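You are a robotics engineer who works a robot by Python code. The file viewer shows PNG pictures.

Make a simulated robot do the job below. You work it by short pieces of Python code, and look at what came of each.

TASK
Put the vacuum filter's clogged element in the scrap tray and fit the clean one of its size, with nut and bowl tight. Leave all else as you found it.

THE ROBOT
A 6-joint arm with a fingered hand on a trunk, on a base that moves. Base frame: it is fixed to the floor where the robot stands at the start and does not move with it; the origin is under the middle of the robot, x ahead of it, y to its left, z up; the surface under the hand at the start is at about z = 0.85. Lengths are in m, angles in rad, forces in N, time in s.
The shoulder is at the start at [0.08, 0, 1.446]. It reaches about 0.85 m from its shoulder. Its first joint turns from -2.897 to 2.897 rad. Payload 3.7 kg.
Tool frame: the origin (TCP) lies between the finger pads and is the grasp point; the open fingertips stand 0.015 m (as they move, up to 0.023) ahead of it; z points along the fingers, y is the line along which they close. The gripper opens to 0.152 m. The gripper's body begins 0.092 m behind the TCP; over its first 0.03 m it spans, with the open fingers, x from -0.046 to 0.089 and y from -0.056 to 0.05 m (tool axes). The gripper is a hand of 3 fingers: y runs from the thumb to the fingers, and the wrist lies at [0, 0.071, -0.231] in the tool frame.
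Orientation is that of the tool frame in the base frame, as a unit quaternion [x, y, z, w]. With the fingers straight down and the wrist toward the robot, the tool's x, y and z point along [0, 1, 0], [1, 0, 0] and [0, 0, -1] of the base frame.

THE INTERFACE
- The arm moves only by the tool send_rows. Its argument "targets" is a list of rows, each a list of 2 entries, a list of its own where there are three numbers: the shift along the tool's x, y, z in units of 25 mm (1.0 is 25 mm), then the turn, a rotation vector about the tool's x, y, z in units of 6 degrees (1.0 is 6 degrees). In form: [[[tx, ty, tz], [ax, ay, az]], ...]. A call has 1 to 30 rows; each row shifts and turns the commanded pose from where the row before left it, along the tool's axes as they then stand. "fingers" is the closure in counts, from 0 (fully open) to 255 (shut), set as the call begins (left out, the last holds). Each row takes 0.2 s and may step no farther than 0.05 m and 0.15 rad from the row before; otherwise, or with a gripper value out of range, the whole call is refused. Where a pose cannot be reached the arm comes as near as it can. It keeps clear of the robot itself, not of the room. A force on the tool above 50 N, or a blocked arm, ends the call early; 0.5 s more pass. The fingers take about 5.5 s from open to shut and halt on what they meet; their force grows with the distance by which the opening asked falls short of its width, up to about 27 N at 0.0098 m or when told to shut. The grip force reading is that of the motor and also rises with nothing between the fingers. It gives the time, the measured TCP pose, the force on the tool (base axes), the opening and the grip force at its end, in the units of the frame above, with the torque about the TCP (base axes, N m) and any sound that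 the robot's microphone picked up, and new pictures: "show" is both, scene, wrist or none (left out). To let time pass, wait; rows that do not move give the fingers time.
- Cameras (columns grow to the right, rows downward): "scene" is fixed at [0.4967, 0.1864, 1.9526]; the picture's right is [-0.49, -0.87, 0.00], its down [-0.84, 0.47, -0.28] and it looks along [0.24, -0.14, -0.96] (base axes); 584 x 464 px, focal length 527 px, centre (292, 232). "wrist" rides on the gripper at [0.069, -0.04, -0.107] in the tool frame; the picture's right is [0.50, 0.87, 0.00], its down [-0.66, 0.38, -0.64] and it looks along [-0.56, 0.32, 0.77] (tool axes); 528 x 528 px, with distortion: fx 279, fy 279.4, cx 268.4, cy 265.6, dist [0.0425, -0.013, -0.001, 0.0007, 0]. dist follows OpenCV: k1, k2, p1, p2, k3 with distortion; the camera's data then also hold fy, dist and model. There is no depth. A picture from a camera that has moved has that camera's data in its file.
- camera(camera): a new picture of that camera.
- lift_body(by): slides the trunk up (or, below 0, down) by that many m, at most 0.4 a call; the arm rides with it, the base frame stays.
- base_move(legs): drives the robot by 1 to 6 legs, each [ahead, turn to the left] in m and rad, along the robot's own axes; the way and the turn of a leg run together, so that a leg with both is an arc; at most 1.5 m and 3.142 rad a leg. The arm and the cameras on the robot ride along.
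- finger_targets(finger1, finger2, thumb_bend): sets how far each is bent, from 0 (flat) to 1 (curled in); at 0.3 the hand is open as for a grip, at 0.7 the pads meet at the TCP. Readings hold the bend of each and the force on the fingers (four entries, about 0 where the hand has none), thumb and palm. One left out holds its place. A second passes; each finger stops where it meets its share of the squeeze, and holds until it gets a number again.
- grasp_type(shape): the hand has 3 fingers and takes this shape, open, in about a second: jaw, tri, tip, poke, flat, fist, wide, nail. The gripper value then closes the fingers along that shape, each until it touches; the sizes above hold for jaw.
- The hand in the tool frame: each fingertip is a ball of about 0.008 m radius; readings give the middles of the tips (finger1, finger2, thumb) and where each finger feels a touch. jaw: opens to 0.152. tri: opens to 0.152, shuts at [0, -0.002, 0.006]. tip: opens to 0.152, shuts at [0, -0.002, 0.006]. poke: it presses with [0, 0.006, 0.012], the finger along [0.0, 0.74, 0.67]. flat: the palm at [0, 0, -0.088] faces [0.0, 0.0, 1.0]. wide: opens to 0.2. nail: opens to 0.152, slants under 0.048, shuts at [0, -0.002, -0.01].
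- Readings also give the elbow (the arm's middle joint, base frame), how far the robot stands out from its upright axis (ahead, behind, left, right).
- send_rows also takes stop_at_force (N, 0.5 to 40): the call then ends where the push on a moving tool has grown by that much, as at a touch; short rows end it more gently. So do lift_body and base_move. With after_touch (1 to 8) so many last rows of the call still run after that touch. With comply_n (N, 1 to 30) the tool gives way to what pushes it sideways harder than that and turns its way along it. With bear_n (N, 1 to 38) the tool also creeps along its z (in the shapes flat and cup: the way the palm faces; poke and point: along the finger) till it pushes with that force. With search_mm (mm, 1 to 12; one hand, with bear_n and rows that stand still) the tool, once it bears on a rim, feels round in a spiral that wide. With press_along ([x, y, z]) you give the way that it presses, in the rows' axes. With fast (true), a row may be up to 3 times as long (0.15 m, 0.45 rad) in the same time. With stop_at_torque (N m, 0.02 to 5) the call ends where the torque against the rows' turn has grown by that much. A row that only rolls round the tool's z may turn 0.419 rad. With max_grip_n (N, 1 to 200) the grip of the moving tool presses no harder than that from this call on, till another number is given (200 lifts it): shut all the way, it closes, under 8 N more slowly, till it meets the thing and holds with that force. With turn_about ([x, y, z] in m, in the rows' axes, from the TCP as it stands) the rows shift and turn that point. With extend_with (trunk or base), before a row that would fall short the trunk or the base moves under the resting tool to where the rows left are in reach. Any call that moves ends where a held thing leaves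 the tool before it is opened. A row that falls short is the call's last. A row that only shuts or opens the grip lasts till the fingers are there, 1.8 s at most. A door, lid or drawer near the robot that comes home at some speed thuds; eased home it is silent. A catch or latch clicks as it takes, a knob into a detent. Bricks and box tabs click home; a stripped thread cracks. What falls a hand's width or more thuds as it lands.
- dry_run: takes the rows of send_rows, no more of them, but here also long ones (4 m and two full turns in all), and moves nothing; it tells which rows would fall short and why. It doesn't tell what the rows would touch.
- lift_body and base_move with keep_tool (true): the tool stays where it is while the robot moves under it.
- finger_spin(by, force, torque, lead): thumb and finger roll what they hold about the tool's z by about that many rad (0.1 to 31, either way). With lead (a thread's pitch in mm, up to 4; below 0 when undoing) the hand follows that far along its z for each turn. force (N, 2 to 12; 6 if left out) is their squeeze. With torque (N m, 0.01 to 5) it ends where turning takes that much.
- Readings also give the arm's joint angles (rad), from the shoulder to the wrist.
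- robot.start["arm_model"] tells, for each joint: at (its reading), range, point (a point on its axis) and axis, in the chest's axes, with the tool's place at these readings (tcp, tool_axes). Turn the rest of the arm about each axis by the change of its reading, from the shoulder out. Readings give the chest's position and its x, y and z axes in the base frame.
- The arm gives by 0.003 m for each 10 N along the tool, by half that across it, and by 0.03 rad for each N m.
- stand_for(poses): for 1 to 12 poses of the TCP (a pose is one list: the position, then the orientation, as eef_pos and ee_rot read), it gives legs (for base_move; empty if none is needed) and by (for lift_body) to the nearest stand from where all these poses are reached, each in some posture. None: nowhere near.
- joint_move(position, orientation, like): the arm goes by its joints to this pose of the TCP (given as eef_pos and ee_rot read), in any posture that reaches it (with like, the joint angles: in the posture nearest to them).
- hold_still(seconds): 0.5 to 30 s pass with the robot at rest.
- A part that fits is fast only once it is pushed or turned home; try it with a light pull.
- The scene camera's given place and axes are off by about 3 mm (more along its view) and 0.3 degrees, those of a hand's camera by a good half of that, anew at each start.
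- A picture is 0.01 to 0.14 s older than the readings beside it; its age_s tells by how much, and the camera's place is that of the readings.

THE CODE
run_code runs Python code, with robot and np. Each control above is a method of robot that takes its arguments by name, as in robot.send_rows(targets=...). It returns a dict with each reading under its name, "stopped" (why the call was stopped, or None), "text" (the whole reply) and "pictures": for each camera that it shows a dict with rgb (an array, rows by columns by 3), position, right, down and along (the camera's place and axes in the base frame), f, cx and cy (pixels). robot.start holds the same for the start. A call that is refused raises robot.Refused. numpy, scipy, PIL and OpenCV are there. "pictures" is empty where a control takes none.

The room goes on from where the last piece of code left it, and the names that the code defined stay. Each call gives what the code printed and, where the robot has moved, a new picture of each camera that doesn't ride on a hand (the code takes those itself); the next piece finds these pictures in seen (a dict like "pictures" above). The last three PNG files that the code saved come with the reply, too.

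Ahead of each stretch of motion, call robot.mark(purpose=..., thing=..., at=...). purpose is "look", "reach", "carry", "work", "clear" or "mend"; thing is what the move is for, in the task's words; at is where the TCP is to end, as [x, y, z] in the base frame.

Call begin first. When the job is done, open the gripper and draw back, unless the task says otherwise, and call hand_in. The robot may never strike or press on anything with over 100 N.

Request:
begin()

```text
The code runs in /workdir/runs/start0.
time: 0.0
eef_pos: [0.5343, -0.0591, 0.9221]
ee_rot: [0.707, 0.707, 0.0, 0.0]
contact_force: [-0.1, 0.5, 0.0]
ft_torque: [0.01, 0.04, 0.0]
gripper_width: 0.1519
grasp_force: 0.0
shape: jaw
bend: [0.3, 0.3, 0.3]
finger forces: [0.0, 0.1, 0.0, 0.0, 0.0, 0.1]
fingertips: [[0.0732, 0.0417, 0.0059], [-0.0731, 0.0426, 0.0065], [0.0, -0.0832, 0.0057]]
joint angles: [0.112, 0.873, 0.0, 0.443, -0.079, -2.011, -0.12]
elbow: [0.3621, -0.03, 1.2543]
trunk travel left (down, up): [-0.806, 0.034]
robot x, y, heading: [-0.0009, -0.0034, -0.002]
stands out: [0.659, 0.268, 0.304, 0.304]
chest position: [0.0001, 0.0004, 1.4451]
chest axes: [[1.0, 0.0, 0.0], [0.0, 1.0, 0.0], [0.0, 0.0, 1.0]]
at 0 s; pictures: scene
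```

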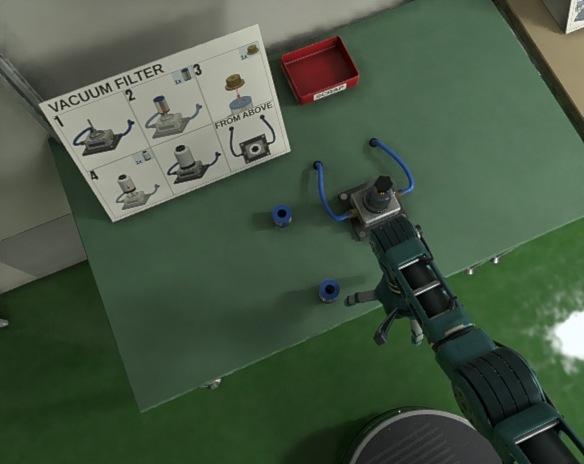

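```python
import numpy as np, cv2
from PIL import Image
s=robot.start
print({k:v for k,v in s.items() if k not in('pictures',)})
p=s['pictures']['scene']; print({k:v for k,v in p.items() if k!='rgb'})
def save(a,name,box=None,k=3):
    a=np.asarray(a)
    if box: a=a[box[1]:box[3],box[0]:box[2]]
    Image.fromarray(cv2.resize(a,None,fx=k,fy=k,interpolation=cv2.INTER_CUBIC)).save(name)
save(p['rgb'],'card.png',(30,15,300,230),5)
save(p['rgb'],'fil.png',(250,120,450,330),6)
w=robot.camera(camera='wrist')['pictures']['wrist']
print({k:v for k,v in w.items() if k!='rgb'})
save(w['rgb'],'w.png',None,2)
```

```text
{'stopped': None, 'text': 'time: 0.0\neef_pos: [0.5343, -0.0591, 0.9221]\nee_rot: [0.707, 0.707, 0.0, 0.0]\ncontact_force: [-0.1, 0.5, 0.0]\nft_torque: [0.01, 0.04, 0.0]\ngripper_width: 0.1519\ngrasp_force: 0.0\nshape: jaw\nbend: [0.3, 0.3, 0.3]\nfinger forces: [0.0, 0.1, 0.0, 0.0, 0.0, 0.1]\nfingertips: [[0.0732, 0.0417, 0.0059], [-0.0731, 0.0426, 0.0065], [0.0, -0.0832, 0.0057]]\njoint angles: [0.112, 0.873, 0.0, 0.443, -0.079, -2.011, -0.12]\nelbow: [0.3621, -0.03, 1.2543]\ntrunk travel left (down, up): [-0.806, 0.034]\nrobot x, y, heading: [-0.0009, -0.0034, -0.002]\nstands out: [0.659, 0.268, 0.304, 0.304]\nchest position: [0.0001, 0.0004, 1.4451]\nchest axes: [[1.0, 0.0, 0.0], [0.0, 1.0, 0.0], [0.0, 0.0, 1.0]]', 'time': 0.0, 'eef_pos': [0.5343, -0.0591, 0.9221], 'ee_rot': [0.707, 0.707, 0.0, 0.0], 'contact_force': [-0.1, 0.5, 0.0], 'ft_torque': [0.01, 0.04, 0.0], 'gripper_width': 0.1519, 'grasp_force': 0.0, 'shape': 'jaw', 'bend': [0.3, 0.3, 0.3], 'finger forces': [0.0, 0.1, 0.0, 0.0, 0.0, 0.1], 'fingertips': [[0.0732, 0.0417, 0.0059], [-0.0731, 0.0426, 0.0065], [0.0, -0.0832, 0.0057]], 'joint angles': [0.112, 0.873, 0.0, 0.443, -0.079, -2.011, -0.12], 'elbow':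 [0.3621, -0.03, 1.2543], 'trunk travel left (down, up)': [-0.806, 0.034], 'robot x, y, heading': [-0.0009, -0.0034, -0.002], 'stands out': [0.659, 0.268, 0.304, 0.304], 'chest position': [0.0001, 0.0004, 1.4451], 'chest axes': [[1.0, 0.0, 0.0], [0.0, 1.0, 0.0], [0.0, 0.0, 1.0]], 'arm_model': {'at': [0.11188, 0.87214, 0.0, 0.44401, -0.07941, -2.0101, -0.11973], 'range': [[-2.86234, 2.86234], [-1.15192, 2.16421], [0.0, 0.0], [0.03491, 2.56563], [-2.86234, 2.86234], [-2.00713, 0.95993], [-3.00197, 3.00197]], 'point': [[0.0799, 0.0, 0.0983], [0.0799, 0.0, 0.0001], [0.1579, -0.0087, -0.0658], [0.3621, -0.0317, -0.1926], [0.4338, -0.0398, -0.2476], [0.605, -0.059, -0.2924], [0.56, -0.059, -0.346]], 'axis': [[0.0, 0.0, -1.0], [-0.1117, -0.9937, 0.0], [0.0, 0.0, 0.0], [-0.1117, -0.9937, 0.0], [0.9617, -0.1081, -0.2518], [-0.0915, -0.9928, 0.0768], [-0.6428, 0.0, -0.7661]], 'slides': [False, False, False, False, False, False, False], 'tcp': [0.5343, -0.059, -0.523], 'tool_axes': [[0.0, 1.0, 0.0], [1.0, 0.0, 0.0], [0.0, 0.0, -1.0]]}}
{'position': array([0.4967, 0.1864, 1.9526]), 'right': array([-0.4925, -0.8703,  0.    ]), 'down': array([-0.8359,  0.473 , -0.2784]), 'along': array([ 0.2423, -0.1371, -0.9605]), 'f': 527.3, 'cx': 292.0, 'cy': 232.0, 'age_s': 0.111}
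{'position': array([0.4945, 0.009 , 1.0299]), 'right': array([ 8.651e-01,  5.016e-01, -5.000e-04]), 'down': array([ 0.3847, -0.6628,  0.6424]), 'along': array([ 0.3219, -0.556 , -0.7663]), 'f': 279.0, 'cx': 268.4, 'cy': 265.6, 'fy': 279.4, 'dist': array([ 0.0425, -0.013 , -0.001 ,  0.0007,  0.    ]), 'model': 'radial', 'age_s': 0.023}
at 0 s; pictures: card.png, fil.png, w.png
```

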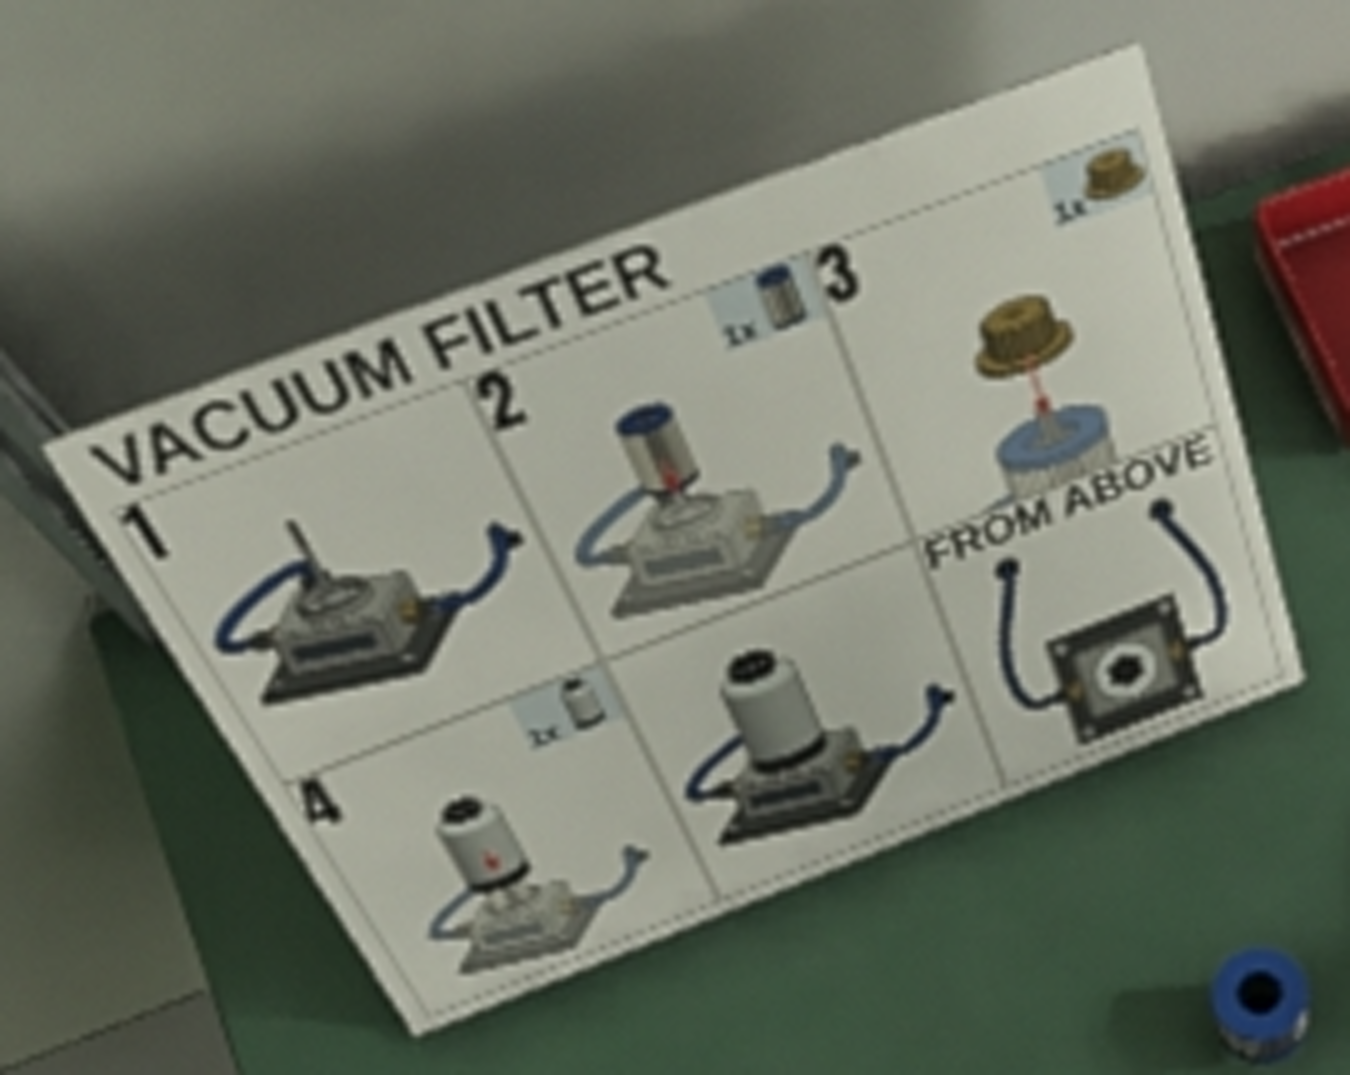

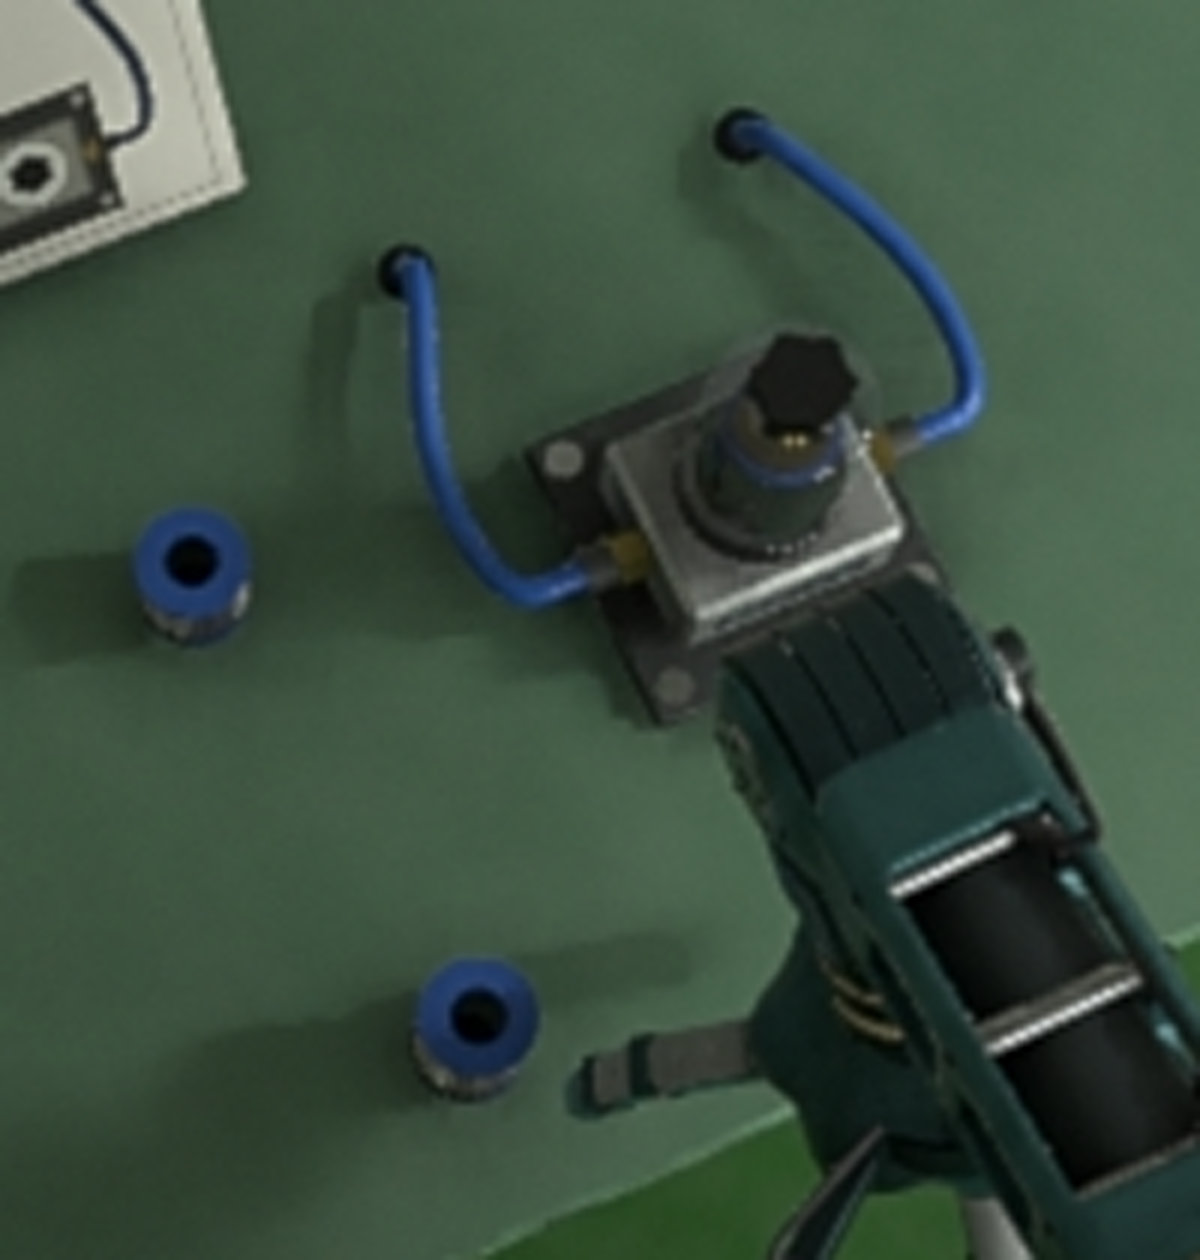

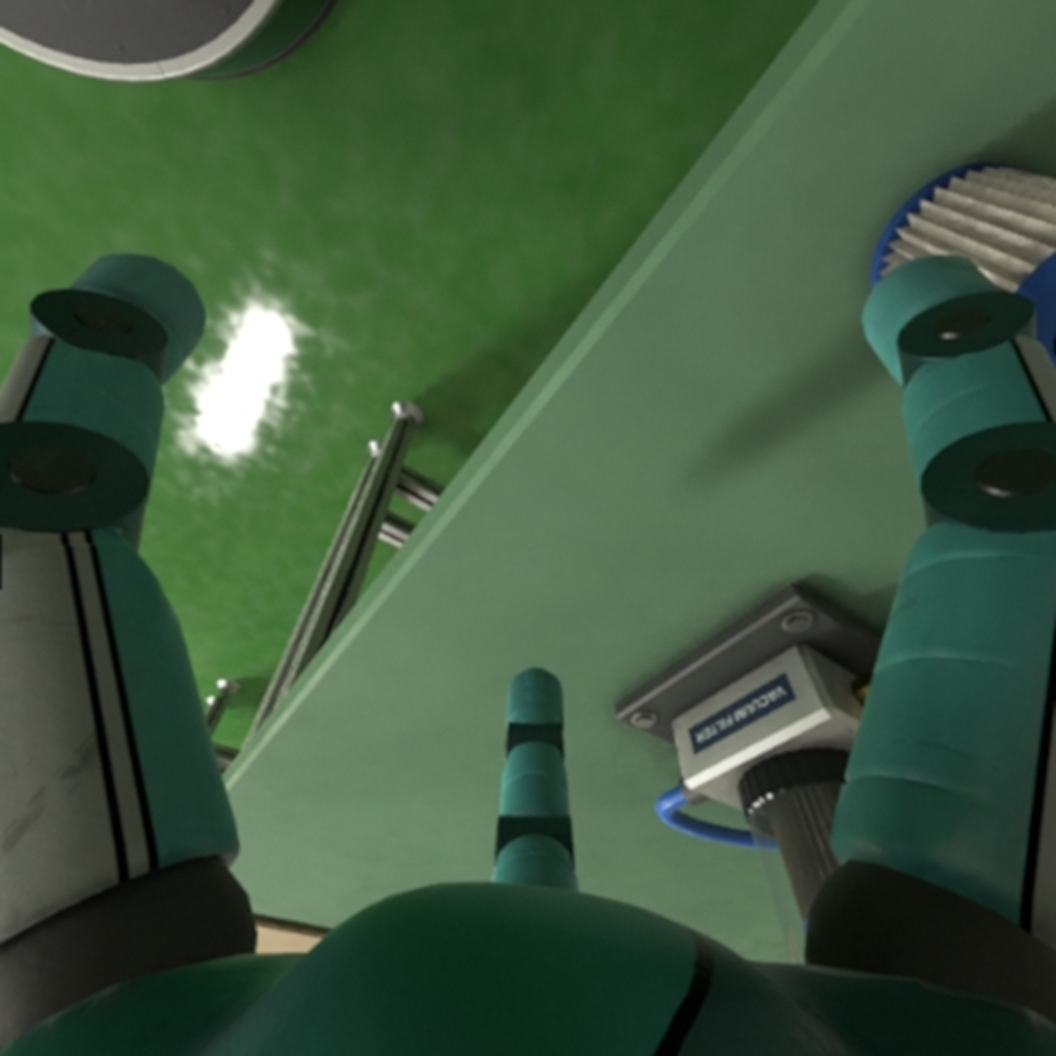

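```python
from scipy.spatial.transform import Rotation as Rot
def ray(p,u,v):
    if 'dist' in p:
        K=np.array([[p['f'],0,p['cx']],[0,p['fy'],p['cy']],[0,0,1]])
        x,y=cv2.undistortPoints(np.array([[[u,v]]],float),K,np.array(p['dist']))[0,0]
    else: x,y=(u-p['cx'])/p['f'],(v-p['cy'])/p['f']
    d=np.array(p['along'])+x*np.array(p['right'])+y*np.array(p['down'])
    return np.array(p['position']),d/np.linalg.norm(d)
def onz(p,u,v,z):
    o,d=ray(p,u,v); return o+d*(z-o[2])/d[2]
def proj(p,P):
    P=np.atleast_2d(P)-np.array(p['position'])
    c=np.stack([P@p['right'],P@p['down'],P@p['along']],1)
    if 'dist' in p:
        K=np.array([[p['f'],0,p['cx']],[0,p['fy'],p['cy']],[0,0,1]])
        return cv2.projectPoints(c,np.zeros(3),np.zeros(3),K,np.array(p['dist']))[0][:,0]
    return np.stack([p['cx']+p['f']*c[:,0]/c[:,2],p['cy']+p['f']*c[:,1]/c[:,2]],1)
def tri(obs):
    A=np.zeros((3,3));b=np.zeros(3);rs=[]
    for p,u,v in obs:
        o,d=ray(p,u,v);M=np.eye(3)-np.outer(d,d);A+=M;b+=M@o;rs.append((o,M))
    X=np.linalg.solve(A,b);return X,[round(float(np.linalg.norm(M@(X-o))),4) for o,M in rs]
np.set_printoptions(precision=4,suppress=True)
S0=p;W0=w
def f6(x,y): return 250+(x+.5)/6-.5,120+(y+.5)/6-.5
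print('plate corner',tri([(S0,*f6(660,725)),(W0,795/2,587/2)]))
print('bolt',tri([(S0,*f6(675,687)),(W0,797/2,621/2)]))
print('bolt2',tri([(S0,*f6(918,578)),(W0,642/2,720/2)]))
print('block corner',tri([(S0,*f6(697,615)),(W0,832/2,714/2)]))
print('block corner2',tri([(S0,*f6(903,525)),(W0,686/2,788/2)]))
for n,(x,y) in dict(knob=(802,382),ring=(757,480),eA=(192,562),eB=(477,1016)).items():
    for z in (0.85,0.89,0.91,0.95,0.98,1.0): print(n,z,onz(S0,*f6(x,y),z))
for uv in [(281,57),(340,36),(360,76),(300,100)]: print(onz(S0,*uv,0.88))
for uv in [(141,412),(583,218),(49,140),(112,221),(290,152)]: print(onz(S0,*uv,0.85))
ims=[robot.camera(camera='scene')['pictures']['scene']['rgb'].astype(float) for i in range(8)]
Sav=np.mean(ims,0).astype(np.uint8)
save(Sav,'a.png',(262,195,302,235),20);save(Sav,'b.png',(309,271,349,311),20);save(Sav,'c.png',(330,165,420,245),12)
```

```text
plate corner (array([ 0.6856, -0.0892,  0.8525]), [0.0007, 0.0007])
bolt (array([ 0.6934, -0.0992,  0.8613]), [0.0009, 0.0009])
bolt2 (array([ 0.6836, -0.1984,  0.8614]), [0.0025, 0.0025])
block corner (array([ 0.7051, -0.1096,  0.8987]), [0.0007, 0.0007])
block corner2 (array([ 0.697 , -0.191 ,  0.8981]), [0.0016, 0.0016])
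knob 0.85 [ 0.7731 -0.2045  0.85  ]
knob 0.89 [ 0.7631 -0.1904  0.89  ]
knob 0.91 [ 0.7581 -0.1833  0.91  ]
knob 0.95 [ 0.7481 -0.1691  0.95  ]
knob 0.98 [ 0.7405 -0.1585  0.98  ]
knob 1.0 [ 0.7355 -0.1514  1.    ]
ring 0.85 [ 0.7485 -0.1694  0.85  ]
ring 0.89 [ 0.7394 -0.1565  0.89  ]
ring 0.91 [ 0.7348 -0.15    0.91  ]
ring 0.95 [ 0.7257 -0.1371  0.95  ]
ring 0.98 [ 0.7188 -0.1274  0.98  ]
ring 1.0 [ 0.7143 -0.121   1.    ]
eA 0.85 [0.8235 0.0278 0.85  ]
eA 0.89 [0.8116 0.0336 0.89  ]
eA 0.91 [0.8057 0.0364 0.91  ]
eA 0.95 [0.7939 0.0422 0.95  ]
eA 0.98 [0.785  0.0465 0.98  ]
eA 1.0 [0.779  0.0494 1.    ]
eB 0.85 [0.6274 0.0225 0.85  ]
eB 0.89 [0.6227 0.0284 0.89  ]
eB 0.91 [0.6203 0.0314 0.91  ]
eB 0.95 [0.6156 0.0374 0.95  ]
eB 0.98 [0.612  0.0418 0.98  ]
eB 1.0 [0.6096 0.0448 1.    ]
[ 1.1515 -0.1545  0.88  ]
[ 1.1327 -0.3044  0.88  ]
[ 1.0171 -0.2891  0.88  ]
[ 1.0314 -0.1371  0.88  ]
[0.5991 0.4722 0.85  ]
[ 0.4883 -0.5424  0.85  ]
[1.2404 0.4058 0.85  ]
[0.9908 0.3598 0.85  ]
[ 0.9422 -0.0604  0.85  ]
at 0 s; pictures: a.png, b.png, c.png
```

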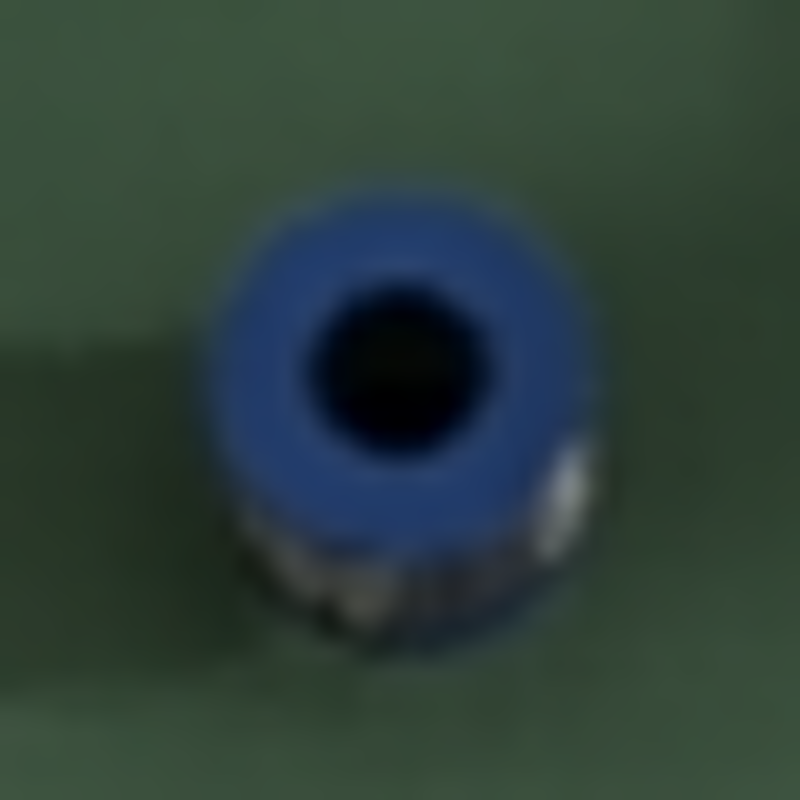

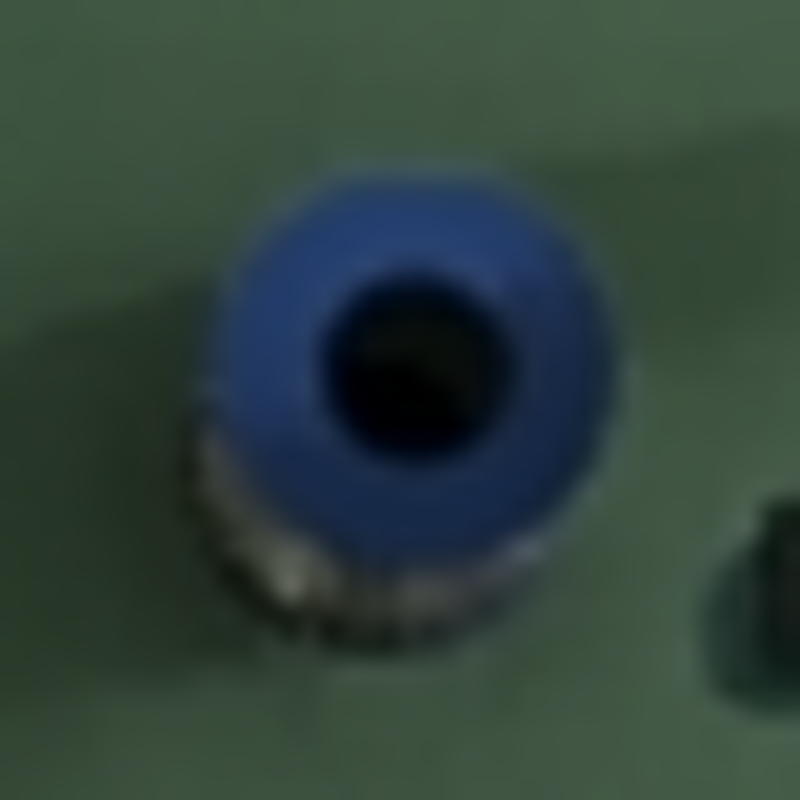

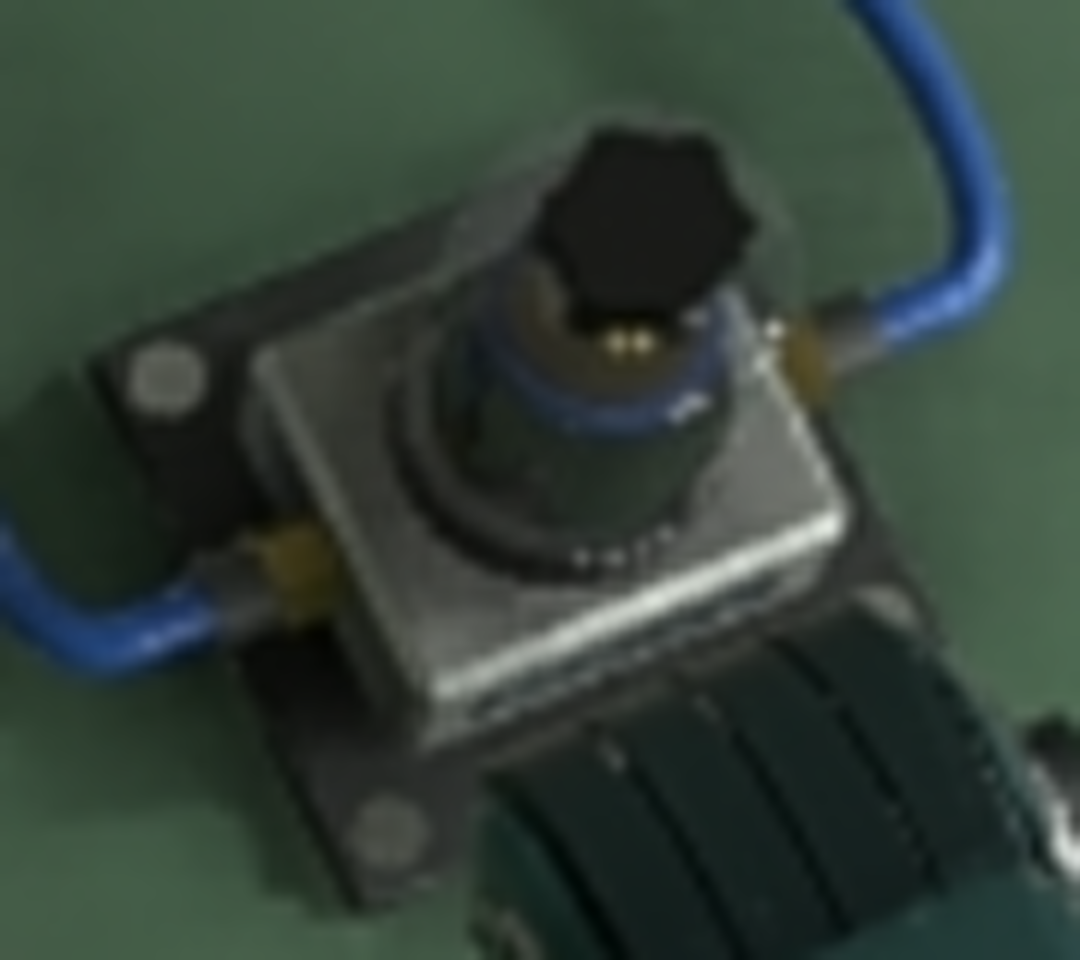

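```python
from scipy.optimize import least_squares
AM=s['arm_model'];q0=np.array(AM['at']);RG=np.array(AM['range']);PT=np.array(AM['point']);AX=np.array(AM['axis'])
act=[0,1,3,4,5,6]
def fk(q):
    P=np.array(AM['tcp']);R=np.array(AM['tool_axes']).T
    for i in act[::-1]:
        r=Rot.from_rotvec(AX[i]/np.linalg.norm(AX[i])*(q[i]-q0[i])).as_matrix()
        P=PT[i]+r@(P-PT[i]);R=r@R
    return P,R
RD=np.array([[0,1,0],[1,0,0],[0,0,-1.]]).T
def Rz(a): return Rot.from_euler('z',a,degrees=True).as_matrix()
def Ry(a): return Rot.from_euler('y',a,degrees=True).as_matrix()
def down(yaw): return Rz(yaw)@RD
def ik(P,R,chest,head=0,qi=None):
    Pc=Rz(-head)@(np.array(P)-chest);Rc=Rz(-head)@R
    qi=q0 if qi is None else np.array(qi)
    def f(x):
        q=np.zeros(7);q[act]=x;p_,r_=fk(q)
        return np.r_[p_-Pc,0.2*Rot.from_matrix(r_@Rc.T).as_rotvec()]
    r=least_squares(f,np.clip(qi[act],RG[act,0]+1e-4,RG[act,1]-1e-4),bounds=(RG[act,0],RG[act,1]),max_nfev=60)
    q=np.zeros(7);q[act]=r.x;return q,np.linalg.norm(r.fun)
print('handle',tri([(S0,471,272),(W0,405/2,411/2)]),tri([(S0,496,261),(W0,405/2,411/2)]),tri([(S0,496,261),(W0,376/2,447/2)]),tri([(S0,471,272),(W0,376/2,447/2)]))
for z in (0.2,0.25,0.3,0.35):
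    print(z,[np.round(np.linalg.norm(onz(S0,*uv,z)[:2]),3) for uv in [(405,408),(365,430),(450,415),(351,460)]],[np.round(np.linalg.norm(onz(W0,u/2,v/2,z)[:2]),3) for u,v in [(135,80),(0,42),(280,2)]])
def quat(R): return list(Rot.from_matrix(R).as_quat())
for yaw in (0,90,-90,180):
    print(yaw,robot.stand_for(poses=[[0.736,-0.154,z]+quat(down(yaw)) for z in (0.93,1.1)]+[[0.62,0.03,0.89]+quat(down(yaw)),[0.81,0.03,0.88]+quat(down(yaw))])['text'])
print(robot.stand_for(poses=[[1.07,-0.22,0.91]+quat(down(180))])['text'])
save(Sav,'a.png',None,2)
```

```text
handle (array([ 0.5281, -0.6065, -0.013 ]), [0.0081, 0.0081]) (array([ 0.5388, -1.0385, -0.7346]), [0.0272, 0.0272]) (array([ 0.5109, -0.7116, -0.0047]), [0.0026, 0.0026]) (array([ 0.5113, -0.457 ,  0.3606]), [0.0044, 0.0044])
0.2 [np.float64(0.275), np.float64(0.272), np.float64(0.265), np.float64(0.255)] [np.float64(0.27), np.float64(0.285), np.float64(0.258)]
0.25 [np.float64(0.279), np.float64(0.279), np.float64(0.263), np.float64(0.262)] [np.float64(0.267), np.float64(0.267), np.float64(0.27)]
0.3 [np.float64(0.283), np.float64(0.287), np.float64(0.262), np.float64(0.27)] [np.float64(0.267), np.float64(0.253), np.float64(0.282)]
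0.35 [np.float64(0.288), np.float64(0.294), np.float64(0.262), np.float64(0.277)] [np.float64(0.27), np.float64(0.243), np.float64(0.295)]
0 legs: None
by: None
90 legs: [[0.0, 0.38], [0.4039, 0.0], [0.0, -0.38]]
by: 0.0
-90 legs: None
by: None
180 legs: [[0.0, 0.244], [0.3092, 0.0], [0.0, -0.244]]
by: 0.0
legs: [[0.0, -0.141], [0.5303, 0.0], [0.0, 0.141]]
by: -0.1
at 0 s; pictures: scene, a.png
```

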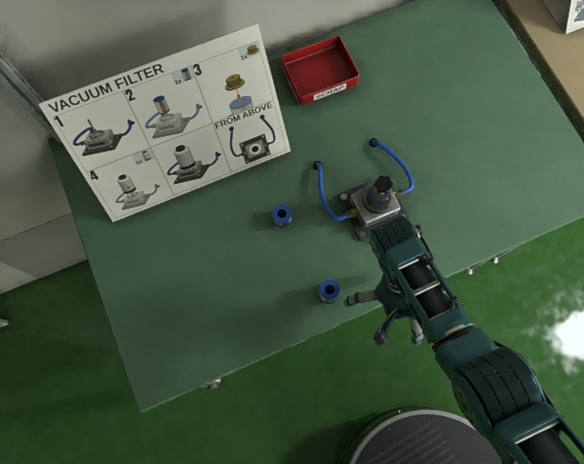

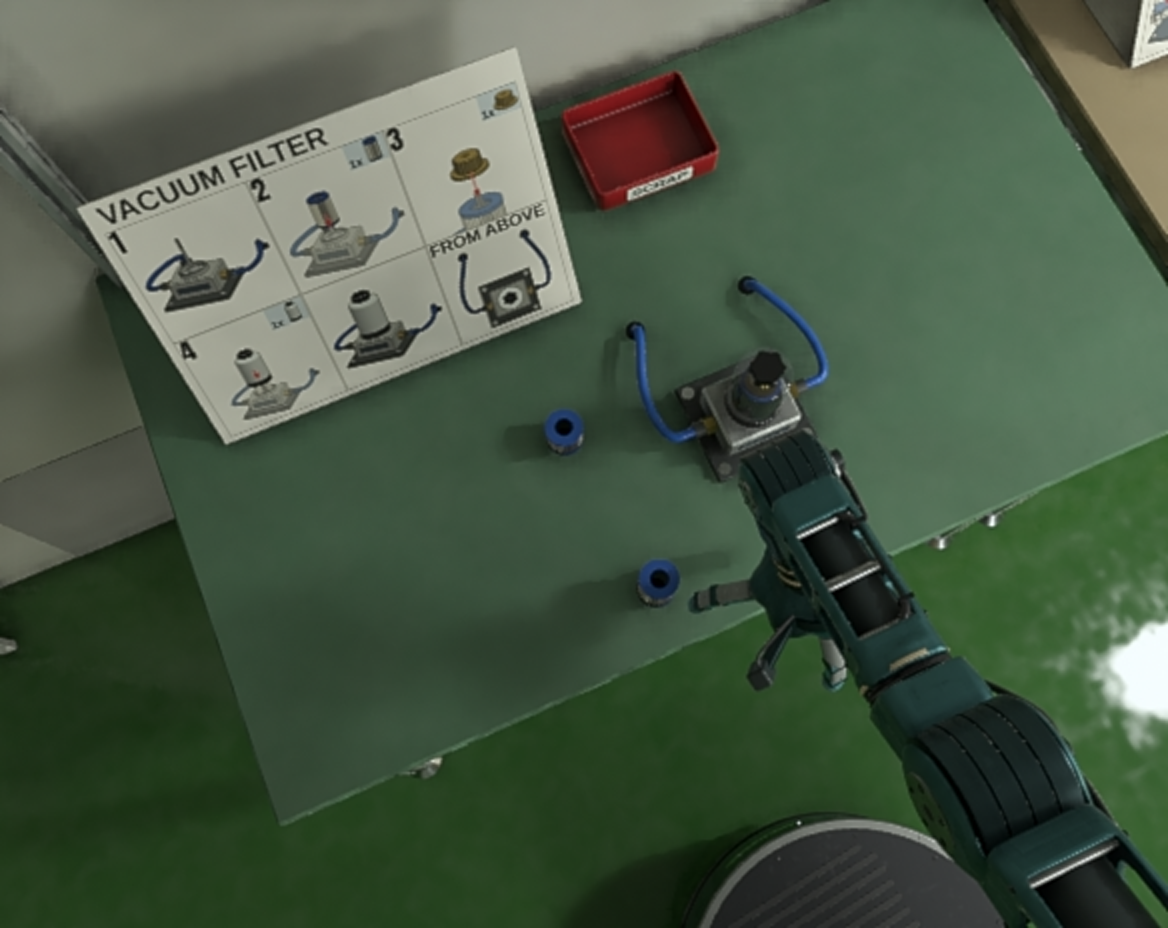

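```python
def margin(q): return float(np.min(np.minimum(q[act]-RG[act,0],RG[act,1]-q[act])))
F=np.array([0.736,-0.154])
for bx,cz in ((0.25,1.445),(0.32,1.445),(0.25,1.35)):
  ch=np.array([bx,0,cz])
  for nm,P in dict(Fhi=[*F,1.11],Flo=[*F,0.95],B=[.62,.03,.89],A=[.81,.03,.88]).items():
    for sg in (1,-1):
      q=np.array([0.2,0.3,0,1.2,0,-1.9,0]);out=[]
      for yaw in range(0,211,15):
        q,e=ik(P,down(sg*yaw),ch,0,q); out.append('%4.1f'%margin(q) if e<1e-3 else '  x ')
      print(bx,cz,nm.ljust(4),sg,' '.join(out))
ch=np.array([.3,0,1.445])
for sg in (1,-1):
  q=q0
  for yaw in range(0,211,15):
    q,e=ik([*F,0.99],down(sg*yaw),ch,0,q);print(sg*yaw,q.round(2),round(e,4))
```

```text
0.25 1.445 Fhi  1   x    x    x    x    x    x    x   0.0  0.1  0.2   x    x    x    x    x 
0.25 1.445 Fhi  -1   x    x    x    x    x    x    x    x    x    x   0.1  0.1  0.1   x    x 
0.25 1.445 Flo  1   x    x    x    x   0.1  0.2  0.3  0.5  0.6  0.3  0.0   x    x    x    x 
0.25 1.445 Flo  -1   x    x    x    x    x    x    x    x    x    x    x    x    x    x    x 
0.25 1.445 B    1   x    x    x    x    x    x   0.1  0.2  0.4  0.6  0.6  0.4  0.0   x    x 
0.25 1.445 B    -1   x    x    x    x    x   0.0  0.2  0.4  0.5  0.6  0.4  0.1   x    x    x 
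0.25 1.445 A    1   x    x    x    x    x   0.2   x    x    x    x    x    x    x    x    x 
0.25 1.445 A    -1   x    x    x    x    x    x    x    x    x    x    x    x    x    x    x 
0.32 1.445 Fhi  1   x    x    x    x    x    x    x    x   0.0  0.1   x    x    x    x    x 
0.32 1.445 Fhi  -1   x    x    x    x    x    x    x    x    x    x    x   0.0  0.1   x    x 
0.32 1.445 Flo  1   x    x    x    x   0.0  0.1  0.3  0.4  0.5  0.3   x    x    x    x    x 
0.32 1.445 Flo  -1   x    x    x    x    x    x    x    x   0.1  0.2  0.4  0.5  0.3  0.1   x 
0.32 1.445 B    1   x    x    x    x    x    x   0.0  0.2  0.3  0.5  0.5  0.4  0.1   x    x 
0.32 1.445 B    -1   x    x    x    x    x   0.0  0.2  0.3  0.5  0.5  0.4  0.1   x    x    x 
0.32 1.445 A    1   x    x    x    x   0.1  0.2  0.3  0.4  0.6  0.7  0.6  0.3   x    x    x 
0.32 1.445 A    -1   x    x    x   0.0  0.1  0.2  0.3  0.5  0.6  0.8  0.5  0.1   x    x    x 
0.25 1.35 Fhi  1   x    x    x    x    x    x    x    x    x    x    x    x    x    x    x 
0.25 1.35 Fhi  -1   x    x    x    x    x    x    x    x    x    x    x    x    x    x    x 
0.25 1.35 Flo  1   x    x    x    x    x    x    x    x    x    x    x    x    x    x    x 
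0.25 1.35 Flo  -1   x    x    x    x    x    x    x    x    x    x    x    x    x    x    x 
0.25 1.35 B    1   x    x    x    x    x    x    x    x   0.1  0.3  0.3  0.3   x    x    x 
0.25 1.35 B    -1   x    x    x    x    x    x    x   0.1  0.2  0.3  0.3  0.0   x    x    x 
0.25 1.35 A    1   x    x    x    x    x    x    x    x    x    x    x    x    x    x    x 
0.25 1.35 A    -1   x    x    x    x    x    x    x    x    x    x    x    x    x    x    x 
0 [ 0.35  1.1   0.    0.03 -0.24 -2.01 -0.36] 0.0633
15 [ 0.31  1.1   0.    0.03 -0.38 -1.99 -0.57] 0.0674
30 [ 0.27  1.09  0.    0.03 -0.5  -1.92 -0.78] 0.0743
45 [ 0.24  1.09  0.    0.03 -0.6  -1.84 -0.98] 0.0829
60 [ 0.22  1.08  0.    0.03 -0.67 -1.74 -1.18] 0.093
75 [ 0.21  1.08  0.    0.03 -0.72 -1.63 -1.38] 0.1042
90 [ 0.2   1.07  0.    0.03 -0.74 -1.5  -1.59] 0.116
105 [ 0.21  1.08  0.    0.03 -0.71 -1.37 -1.83] 0.1276
120 [ 0.24  1.08  0.    0.03 -0.61 -1.23 -2.12] 0.1381
135 [ 0.3   1.09  0.    0.03 -0.43 -1.1  -2.48] 0.1463
150 [ 0.37  1.1   0.    0.03 -0.15 -1.02 -2.93] 0.1508
165 [ 0.32  1.09  0.    0.03 -0.17 -1.01 -3.  ] 0.1561
180 [ 0.24  1.07  0.    0.03 -0.27 -0.98 -3.  ] 0.1711
195 [ 0.15  1.04  0.    0.03 -0.37 -0.95 -3.  ] 0.1932
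210 [ 0.07  1.    0.    0.03 -0.5  -0.9  -3.  ] 0.2194
0 [ 0.35  1.1   0.    0.03 -0.24 -2.01 -0.36] 0.0633
-15 [ 0.39  1.09  0.    0.03 -0.09 -2.01 -0.13] 0.0622
-30 [ 0.42  1.09  0.    0.03  0.07 -2.01  0.11] 0.0622
-45 [ 0.46  1.1   0.    0.03  0.22 -2.01  0.34] 0.063
-60 [ 0.5   1.1   0.    0.03  0.36 -2.    0.55] 0.0668
-75 [ 0.54  1.09  0.    0.03  0.48 -1.93  0.76] 0.0734
-90 [ 0.57  1.09  0.    0.03  0.59 -1.85  0.96] 0.0818
-105 [ 0.59  1.08  0.    0.03  0.67 -1.75  1.16] 0.0918
-120 [ 0.61  1.08  0.    0.03  0.72 -1.64  1.36] 0.1029
-135 [ 0.61  1.07  0.    0.03  0.74 -1.52  1.57] 0.1146
-150 [ 0.61  1.07  0.    0.03  0.71 -1.39  1.8 ] 0.1262
-165 [ 0.58  1.08  0.    0.03  0.63 -1.25  2.08] 0.1369
-180 [ 0.53  1.09  0.    0.03  0.46 -1.12  2.43] 0.1455
-195 [ 0.46  1.1   0.    0.03  0.18 -1.03  2.87] 0.1505
-210 [ 0.49  1.09  0.    0.03  0.16 -1.01  3.  ] 0.155
at 0 s; pictures: none, as the robot has not moved
```

```python
AXn=np.array([a/np.linalg.norm(a) if np.linalg.norm(a)>0 else a for a in AX])
Wt=RD.T@(PT[5]-np.array(AM['tcp']))
SH=PT[1];L1=np.linalg.norm(PT[3]-SH);L2=np.linalg.norm(PT[5]-PT[3])
el=lambda v:np.arctan2(v[2],np.hypot(v[0],v[1]))
a10=el(PT[3]-SH);a20=el(PT[5]-PT[3])
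rv=lambda i,a:Rot.from_rotvec(AXn[i]*a).as_matrix()
wrap=lambda a:(a+np.pi)%(2*np.pi)-np.pi
def sang(a,b,n):
    a=a-n*(a@n);b=b-n*(b@n);return np.arctan2(np.cross(a,b)@n,a@b)
def aik(P,R,chest,head=0):
    Pc=Rz(-head)@(np.array(P)-chest);Rc=Rz(-head)@R
    v=Pc+Rc@Wt-SH;d=np.linalg.norm(v)
    if d>L1+L2: return None,d
    q=np.zeros(7);q[0]=-np.arctan2(v[1],v[0])
    b=np.arccos((d*d-L1*L1-L2*L2)/(2*L1*L2))
    a1=el(v)-np.arctan2(L2*np.sin(b),L1+L2*np.cos(b))
    q[1]=q0[1]+a1-a10;q[3]=q0[3]+b-(a20-a10)
    Ra=rv(0,q[0]-q0[0])@rv(1,q[1]-q0[1])@rv(3,q[3]-q0[3])
    M=Ra.T@Rc@RD.T;t=M@AXn[6]
    q[4]=wrap(q0[4]+sang(AXn[6],t,AXn[4]))
    q[5]=q0[5]-(np.arccos(t@AXn[4])-np.arccos(AXn[6]@AXn[4]))
    M2=(rv(4,q[4]-q0[4])@rv(5,q[5]-q0[5])).T@M
    q[6]=wrap(q0[6]+Rot.from_matrix(M2).as_rotvec()@AXn[6])
    return q,d
print(L1+L2,aik(s['eef_pos'],RD,np.array([0,0,1.4451])))
def mg(P,R,ch,head=0):
    q,d=aik(P,R,np.array(ch),head)
    return -9 if q is None else margin(q)
yaws=list(range(45,316,15));print(' '*18,' '.join('%4d'%y for y in yaws))
for bx,by,cz in ((0.2,-.02,1.475),(0.25,-.03,1.475),(0.3,-.04,1.475),(0.35,-.05,1.475)):
  for nm,P in dict(Fhi=[*F,1.11],Fkn=[*F,.99],Flo=[*F,0.95],B=[.62,.03,.89],Bhi=[.62,.03,1.05],A=[.81,.03,.88],nut=[.66,-.3,.865]).items():
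    print(bx,cz,nm.ljust(6),' '.join('%4.1f'%m if m>0 else ('  - ' if m==-9 else '  x ') for m in [mg(P,down(y),[bx,by,cz]) for y in yaws]))
for y in range(90,271,15): 
    q,d=aik([*F,.99],down(y),np.array([.25,-.03,1.475]));print(y,q.round(2),round(d,3))
```

```text
0.6072020997821147 (array([ 0.1121,  0.8723,  0.    ,  0.4437, -0.0795, -2.0099, -0.1199]), np.float64(0.6039694280342343))
                     45   60   75   90  105  120  135  150  165  180  195  210  225  240  255  270  285  300  315
0.2 1.475 Fhi      x    x    x   0.1  0.2  0.3  0.3  0.1   x   0.1  0.3  0.2  0.1  0.0   x    x    x    x    x 
0.2 1.475 Fkn     0.0  0.1  0.2  0.3  0.5  0.6  0.4  0.1   x   0.2  0.5  0.6  0.5  0.3  0.2  0.1   x    x    x 
0.2 1.475 Flo     0.2  0.2  0.3  0.5  0.6  0.7  0.5  0.2   x   0.2  0.5  0.7  0.6  0.4  0.3  0.2  0.2  0.2   - 
0.2 1.475 B        x    x   0.1  0.2  0.3  0.5  0.7  0.8  0.5  0.1  0.0  0.4  0.7  0.7  0.5  0.4  0.2  0.1   x 
0.2 1.475 Bhi      x    x    x    x    x   0.0  0.2  0.3  0.2   x    x   0.2  0.3  0.2  0.1   x    x    x    x 
0.2 1.475 A        -    -    -    -    -    -    -   0.5  0.5  0.0  0.2  0.6  0.4   -    -    -    -    -    - 
0.2 1.475 nut      -   0.4  0.7  0.8  0.9  0.5  0.1  0.1  0.5  0.8  0.9  0.7  0.5   -    -    -    -    -    - 
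0.25 1.475 Fhi      x    x    x    x   0.1  0.2  0.2  0.0   x   0.1  0.2  0.1  0.0   x    x    x    x    x    x 
0.25 1.475 Fkn      x    x   0.1  0.3  0.4  0.5  0.4  0.1   x   0.2  0.5  0.5  0.4  0.2  0.1   x    x    x    x 
0.25 1.475 Flo      x   0.1  0.2  0.4  0.5  0.7  0.5  0.1   x   0.2  0.5  0.6  0.5  0.3  0.2  0.1   x    x    x 
0.25 1.475 B        x    x    x   0.1  0.3  0.4  0.6  0.8  0.5  0.2   x   0.4  0.7  0.7  0.5  0.3  0.2  0.1   x 
0.25 1.475 Bhi      x    x    x    x    x    x   0.1  0.2  0.2  0.1   x   0.2  0.2  0.2  0.0   x    x    x    x 
0.25 1.475 A        -    -    -    -   0.5  0.7  0.9  0.8  0.5  0.1  0.1  0.5  0.8  0.9  0.7  0.4   -    -    - 
0.25 1.475 nut     0.5  0.6  0.7  0.9  0.8  0.4  0.0  0.1  0.5  0.8  0.8  0.7  0.5  0.4  0.4   -    -    -    - 
0.3 1.475 Fhi      x    x    x    x    x   0.1  0.2  0.0   x   0.1  0.1  0.1   x    x    x    x    x    x    x 
0.3 1.475 Fkn      x    x   0.1  0.2  0.3  0.5  0.4  0.1   x   0.2  0.5  0.4  0.3  0.1  0.0   x    x    x    x 
0.3 1.475 Flo      x   0.0  0.2  0.3  0.5  0.6  0.4  0.1   x   0.2  0.5  0.6  0.4  0.3  0.1   x    x    x    x 
0.3 1.475 B        x    x    x   0.0  0.2  0.3  0.5  0.7  0.6  0.3   x   0.3  0.6  0.6  0.5  0.4  0.2  0.1   x 
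0.3 1.475 Bhi      x    x    x    x    x    x   0.0  0.1  0.1  0.1   x   0.1  0.1  0.1  0.0   x    x    x    x 
0.3 1.475 A        -   0.3  0.3  0.4  0.5  0.6  0.8  0.8  0.5  0.1  0.0  0.4  0.7  0.8  0.7  0.5  0.4  0.3  0.3
0.3 1.475 nut     0.4  0.5  0.7  0.8  0.7  0.3   x   0.2  0.6  0.9  0.7  0.6  0.4  0.3  0.2  0.1  0.1  0.0  0.0
0.35 1.475 Fhi      x    x    x    x    x   0.0  0.1  0.0   x   0.1  0.1   x    x    x    x    x    x    x    x 
0.35 1.475 Fkn      x    x   0.0  0.2  0.3  0.4  0.4  0.1   x   0.2  0.5  0.4  0.2  0.1   x    x    x    x    x 
0.35 1.475 Flo      x    x   0.1  0.3  0.4  0.6  0.4  0.1   x   0.3  0.6  0.5  0.4  0.2  0.0   x    x    x    x 
0.35 1.475 B        x    x    x    x   0.1  0.2  0.4  0.6  0.6  0.5  0.1  0.1  0.5  0.6  0.6  0.4  0.2  0.1   x 
0.35 1.475 Bhi      x    x    x    x    x    x    x   0.0   x    x    x    x    x    x   0.0   x    x    x    x 
0.35 1.475 A       0.0  0.1  0.2  0.3  0.4  0.5  0.7  0.8  0.5  0.2   x   0.3  0.7  0.8  0.6  0.5  0.3  0.2  0.1
0.35 1.475 nut     0.4  0.5  0.7  0.9  0.6  0.2   x   0.3  0.7  0.8  0.6  0.5  0.3  0.2  0.1   x    x    x    x 
90 [ 0.13  0.35  0.    1.56 -0.7  -1.75 -1.89] 0.482
105 [ 0.14  0.3   0.    1.64 -0.63 -1.61 -2.11] 0.467
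120 [ 0.17  0.26  0.    1.7  -0.52 -1.48 -2.34] 0.454
135 [ 0.2   0.22  0.    1.75 -0.37 -1.38 -2.6 ] 0.444
150 [ 0.25  0.2   0.    1.78 -0.18 -1.31 -2.88] 0.438
165 [ 0.3   0.19  0.    1.79  0.03 -1.29  3.1 ] 0.436
180 [ 0.35  0.2   0.    1.78  0.23 -1.32  2.81] 0.439
195 [ 0.4   0.23  0.    1.74  0.41 -1.4   2.53] 0.446
210 [ 0.43  0.27  0.    1.69  0.55 -1.51  2.28] 0.457
225 [ 0.45  0.31  0.    1.62  0.66 -1.64  2.05] 0.471
240 [ 0.46  0.37  0.    1.53  0.72 -1.78  1.83] 0.486
255 [ 0.46  0.42  0.    1.44  0.74 -1.92  1.62] 0.502
270 [ 0.45  0.48  0.    1.35  0.71 -2.05  1.39] 0.517
at 0 s; pictures: none, as the robot has not moved
```

```python
ST={'P':np.array(s['eef_pos']),'R':Rot.from_quat(s['ee_rot']).as_matrix(),'r':s}
def meas(r=None):
    r=r or ST['r'];return np.array(r['eef_pos']),Rot.from_quat(r['ee_rot']).as_matrix()
def sync(r): ST['r']=r;ST['P'],ST['R']=meas(r)
def yawof(R): return float(np.degrees(np.arctan2(R[1,1],R[0,1])))
def brief(r):
    P,R=meas(r)
    print('t',r['time'],'P',P,'yaw %.1f'%yawof(R),'zax',R[:,2].round(3),'F',r['contact_force'],'T',r['ft_torque'],'w',r['gripper_width'],'gf',r['grasp_force'],'ff',r['finger forces'],'stop',r['stopped'])
    known=('time','eef_pos','ee_rot','contact_force','ft_torque','gripper_width','grasp_force','shape','bend','finger forces','fingertips','joint angles','elbow','trunk travel','robot x','stands out','chest')
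    for l in r['text'].split('\n'):
        if not l.startswith(known): print('   >',l)
def mkrows(poses,P=None,R=None):
    P=ST['P'] if P is None else P;R=ST['R'] if R is None else R;rows=[]
    for P2,R2 in poses:
        rows.append([list(map(float,R.T@(P2-P)/0.025)),list(map(float,np.degrees(Rot.from_matrix(R.T@R2).as_rotvec())/6))]);P,R=P2,R2
    return rows
def run(poses,quiet=False,**kw):
    r=robot.send_rows(targets=mkrows(poses),**kw);ST['r']=r
    if r['stopped'] or any(k in kw for k in('bear_n','comply_n')): sync(r)
    else: ST['P'],ST['R']=np.array(poses[-1][0]),poses[-1][1]
    if not quiet: brief(r)
    return r
ease=lambda t:t*t*(3-2*t)
def line(P2,R2=None,n=None,P=None,R=None,v=0.03,w=0.1):
    P=ST['P'] if P is None else np.array(P);R=ST['R'] if R is None else R;R2=R if R2 is None else R2;P2=np.array(P2,float)
    d=Rot.from_matrix(R.T@R2).as_rotvec()
    n=n or max(2,int(np.ceil(1.5*max(np.linalg.norm(P2-P)/v,np.linalg.norm(d)/w))))
    return [(P+(P2-P)*ease(i/n),R@Rot.from_rotvec(d*ease(i/n)).as_matrix()) for i in range(1,n+1)]
def chk(poses,ch=None):
    ch=np.array(ST['r']['chest position']) if ch is None else ch
    print('margins',[round(mg(P,R,ch,np.degrees(ST['r']['robot x, y, heading'][2])),2) for P,R in poses])
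ch=np.array([0,0,1.4451])
qg,_=aik([0.49,-0.154,1.04],down(115),ch);print(qg)
n=24;poses=[]
for i in range(1,n+1):
    P,R=fk(q0+(qg-q0)*ease(i/n));poses.append((P+ch,R))
tips=np.array(s['fingertips'])
for P,R in poses: print(P,round(yawof(R)),R[:,2].round(2),(P+tips@R.T)[:,2].min().round(3),np.linalg.norm(P+tips@R.T-[.62,.031,.91],axis=1).min().round(3))
rows0=mkrows(poses);print(max(np.linalg.norm(r[1]) for r in rows0)*6/57.3)
print(robot.dry_run(targets=rows0)['text'])
```

```text
[ 0.2322  0.3835  0.      1.8302 -0.5345 -1.7117 -2.4545]
[ 0.5356 -0.0589  0.9221] 1 [ 0.01  0.   -1.  ] 0.916 0.047
[ 0.5391 -0.0585  0.9222] 2 [ 0.02  0.02 -1.  ] 0.915 0.045
[ 0.5445 -0.058   0.9226] 4 [ 0.05  0.04 -1.  ] 0.913 0.043
[ 0.5512 -0.0573  0.9236] 8 [ 0.08  0.07 -0.99] 0.911 0.042
[ 0.5585 -0.0566  0.9254] 12 [ 0.11  0.1  -0.99] 0.909 0.042
[ 0.5657 -0.056   0.9283] 17 [ 0.14  0.14 -0.98] 0.908 0.045
[ 0.5721 -0.0557  0.9323] 22 [ 0.17  0.18 -0.97] 0.908 0.051
[ 0.5772 -0.0559  0.9374] 29 [ 0.19  0.22 -0.96] 0.909 0.059
[ 0.5804 -0.0569  0.9435] 36 [ 0.2   0.26 -0.94] 0.912 0.069
[ 0.5814 -0.0588  0.9503] 43 [ 0.21  0.29 -0.93] 0.916 0.081
[ 0.5801 -0.062   0.9577] 51 [ 0.21  0.31 -0.93] 0.922 0.095
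[ 0.5765 -0.0665  0.9654] 60 [ 0.19  0.32 -0.93] 0.929 0.111
[ 0.5709 -0.0724  0.9732] 68 [ 0.17  0.32 -0.93] 0.937 0.125
[ 0.5636 -0.0797  0.9811] 76 [ 0.15  0.31 -0.94] 0.947 0.125
[ 0.5549 -0.0882  0.9889] 83 [ 0.13  0.29 -0.95] 0.958 0.128
[ 0.5454 -0.0977  0.9967] 90 [ 0.1   0.26 -0.96] 0.969 0.133
[ 0.5355 -0.1076  1.0044] 95 [ 0.08  0.22 -0.97] 0.981 0.139
[ 0.5257 -0.1177  1.012 ] 101 [ 0.06  0.18 -0.98] 0.992 0.147
[ 0.5163 -0.1273  1.0192] 105 [ 0.04  0.14 -0.99] 1.003 0.156
[ 0.5077 -0.136   1.0258] 108 [ 0.03  0.09 -1.  ] 1.013 0.166
[ 0.5005 -0.1434  1.0315] 111 [ 0.02  0.06 -1.  ] 1.022 0.174
[ 0.4948 -0.1491  1.036 ] 113 [ 0.01  0.03 -1.  ] 1.029 0.181
[ 0.4912 -0.1527  1.0389] 115 [ 0.    0.01 -1.  ] 1.033 0.186
[ 0.49  -0.154  1.04 ] 115 [-0. -0. -1.] 1.033 0.188
0.13600802077512758
every row is in reach
fingertips at the last pose, as now bent (base frame): [[0.406, -0.147, 1.035], [0.538, -0.085, 1.035], [0.525, -0.23, 1.035]]
at 0 s; pictures: scene
```

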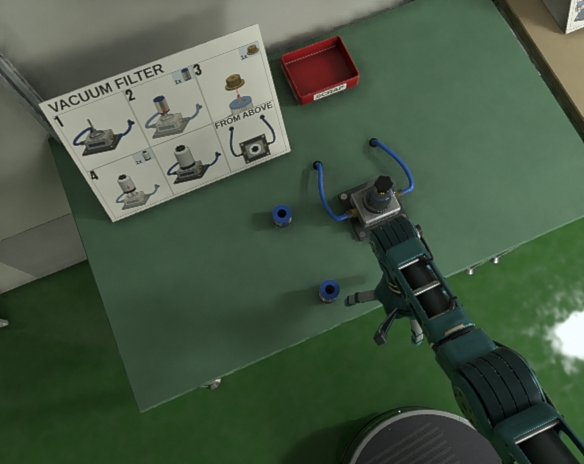

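```python
robot.mark(purpose='reach',thing='filter bowl',at=[0.736,-0.154,0.99])
r=robot.lift_body(by=0.03);brief(r)
r=robot.send_rows(targets=rows0,show='both');sync(r);brief(r);print(r['text'])
S1=r['pictures']['scene'];W1=robot.camera(camera='wrist')['pictures']['wrist']
save(W1['rgb'],'w.png',None,2)
```

```text
t 1.1 P [ 0.5349 -0.059   0.9536] yaw 0.0 zax [ 0.  0. -1.] F [0.4, 0.1, 0.5] T [0.04, -0.02, -0.01] w 0.1519 gf 0.1 ff [0.0, 0.0, 0.0, 0.0, 0.1, 0.0] stop None
t 6.2 P [ 0.4897 -0.1558  1.0702] yaw 115.1 zax [ 0.    -0.002 -1.   ] F [-0.2, 0.2, -0.3] T [-0.01, -0.02, 0.01] w 0.1519 gf 0.0 ff [0.0, 0.0, 0.1, 0.0, 0.0, 0.0] stop None
   > joints allow a turn about the tool's z of: [0.524, -0.524]
time: 6.2
eef_pos: [0.4897, -0.1558, 1.0702]
ee_rot: [-0.217, 0.976, -0.001, 0.0]
contact_force: [-0.2, 0.2, -0.3]
ft_torque: [-0.01, -0.02, 0.01]
gripper_width: 0.1519
grasp_force: 0.0
shape: jaw
bend: [0.3, 0.3, 0.3]
finger forces: [0.0, 0.0, 0.1, 0.0, 0.0, 0.0]
fingertips: [[0.0732, 0.0417, 0.0059], [-0.0731, 0.0426, 0.0065], [0.0, -0.0832, 0.0057]]
joint angles: [0.234, 0.384, 0.0, 1.826, -0.536, -1.707, -2.457]
elbow: [0.2356, -0.0363, 1.1741]
joints allow a turn about the tool's z of: [0.524, -0.524]
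trunk travel left (down, up): [-0.836, 0.004]
robot x, y, heading: [-0.0009, -0.0034, -0.002]
stands out: [0.551, 0.268, 0.304, 0.304]
chest position: [0.0006, -0.0005, 1.4761]
chest axes: [[1.0, 0.0, -0.0001], [0.0, 1.0, 0.0001], [0.0001, -0.0001, 1.0]]
at 6 s; pictures: scene, w.png
```

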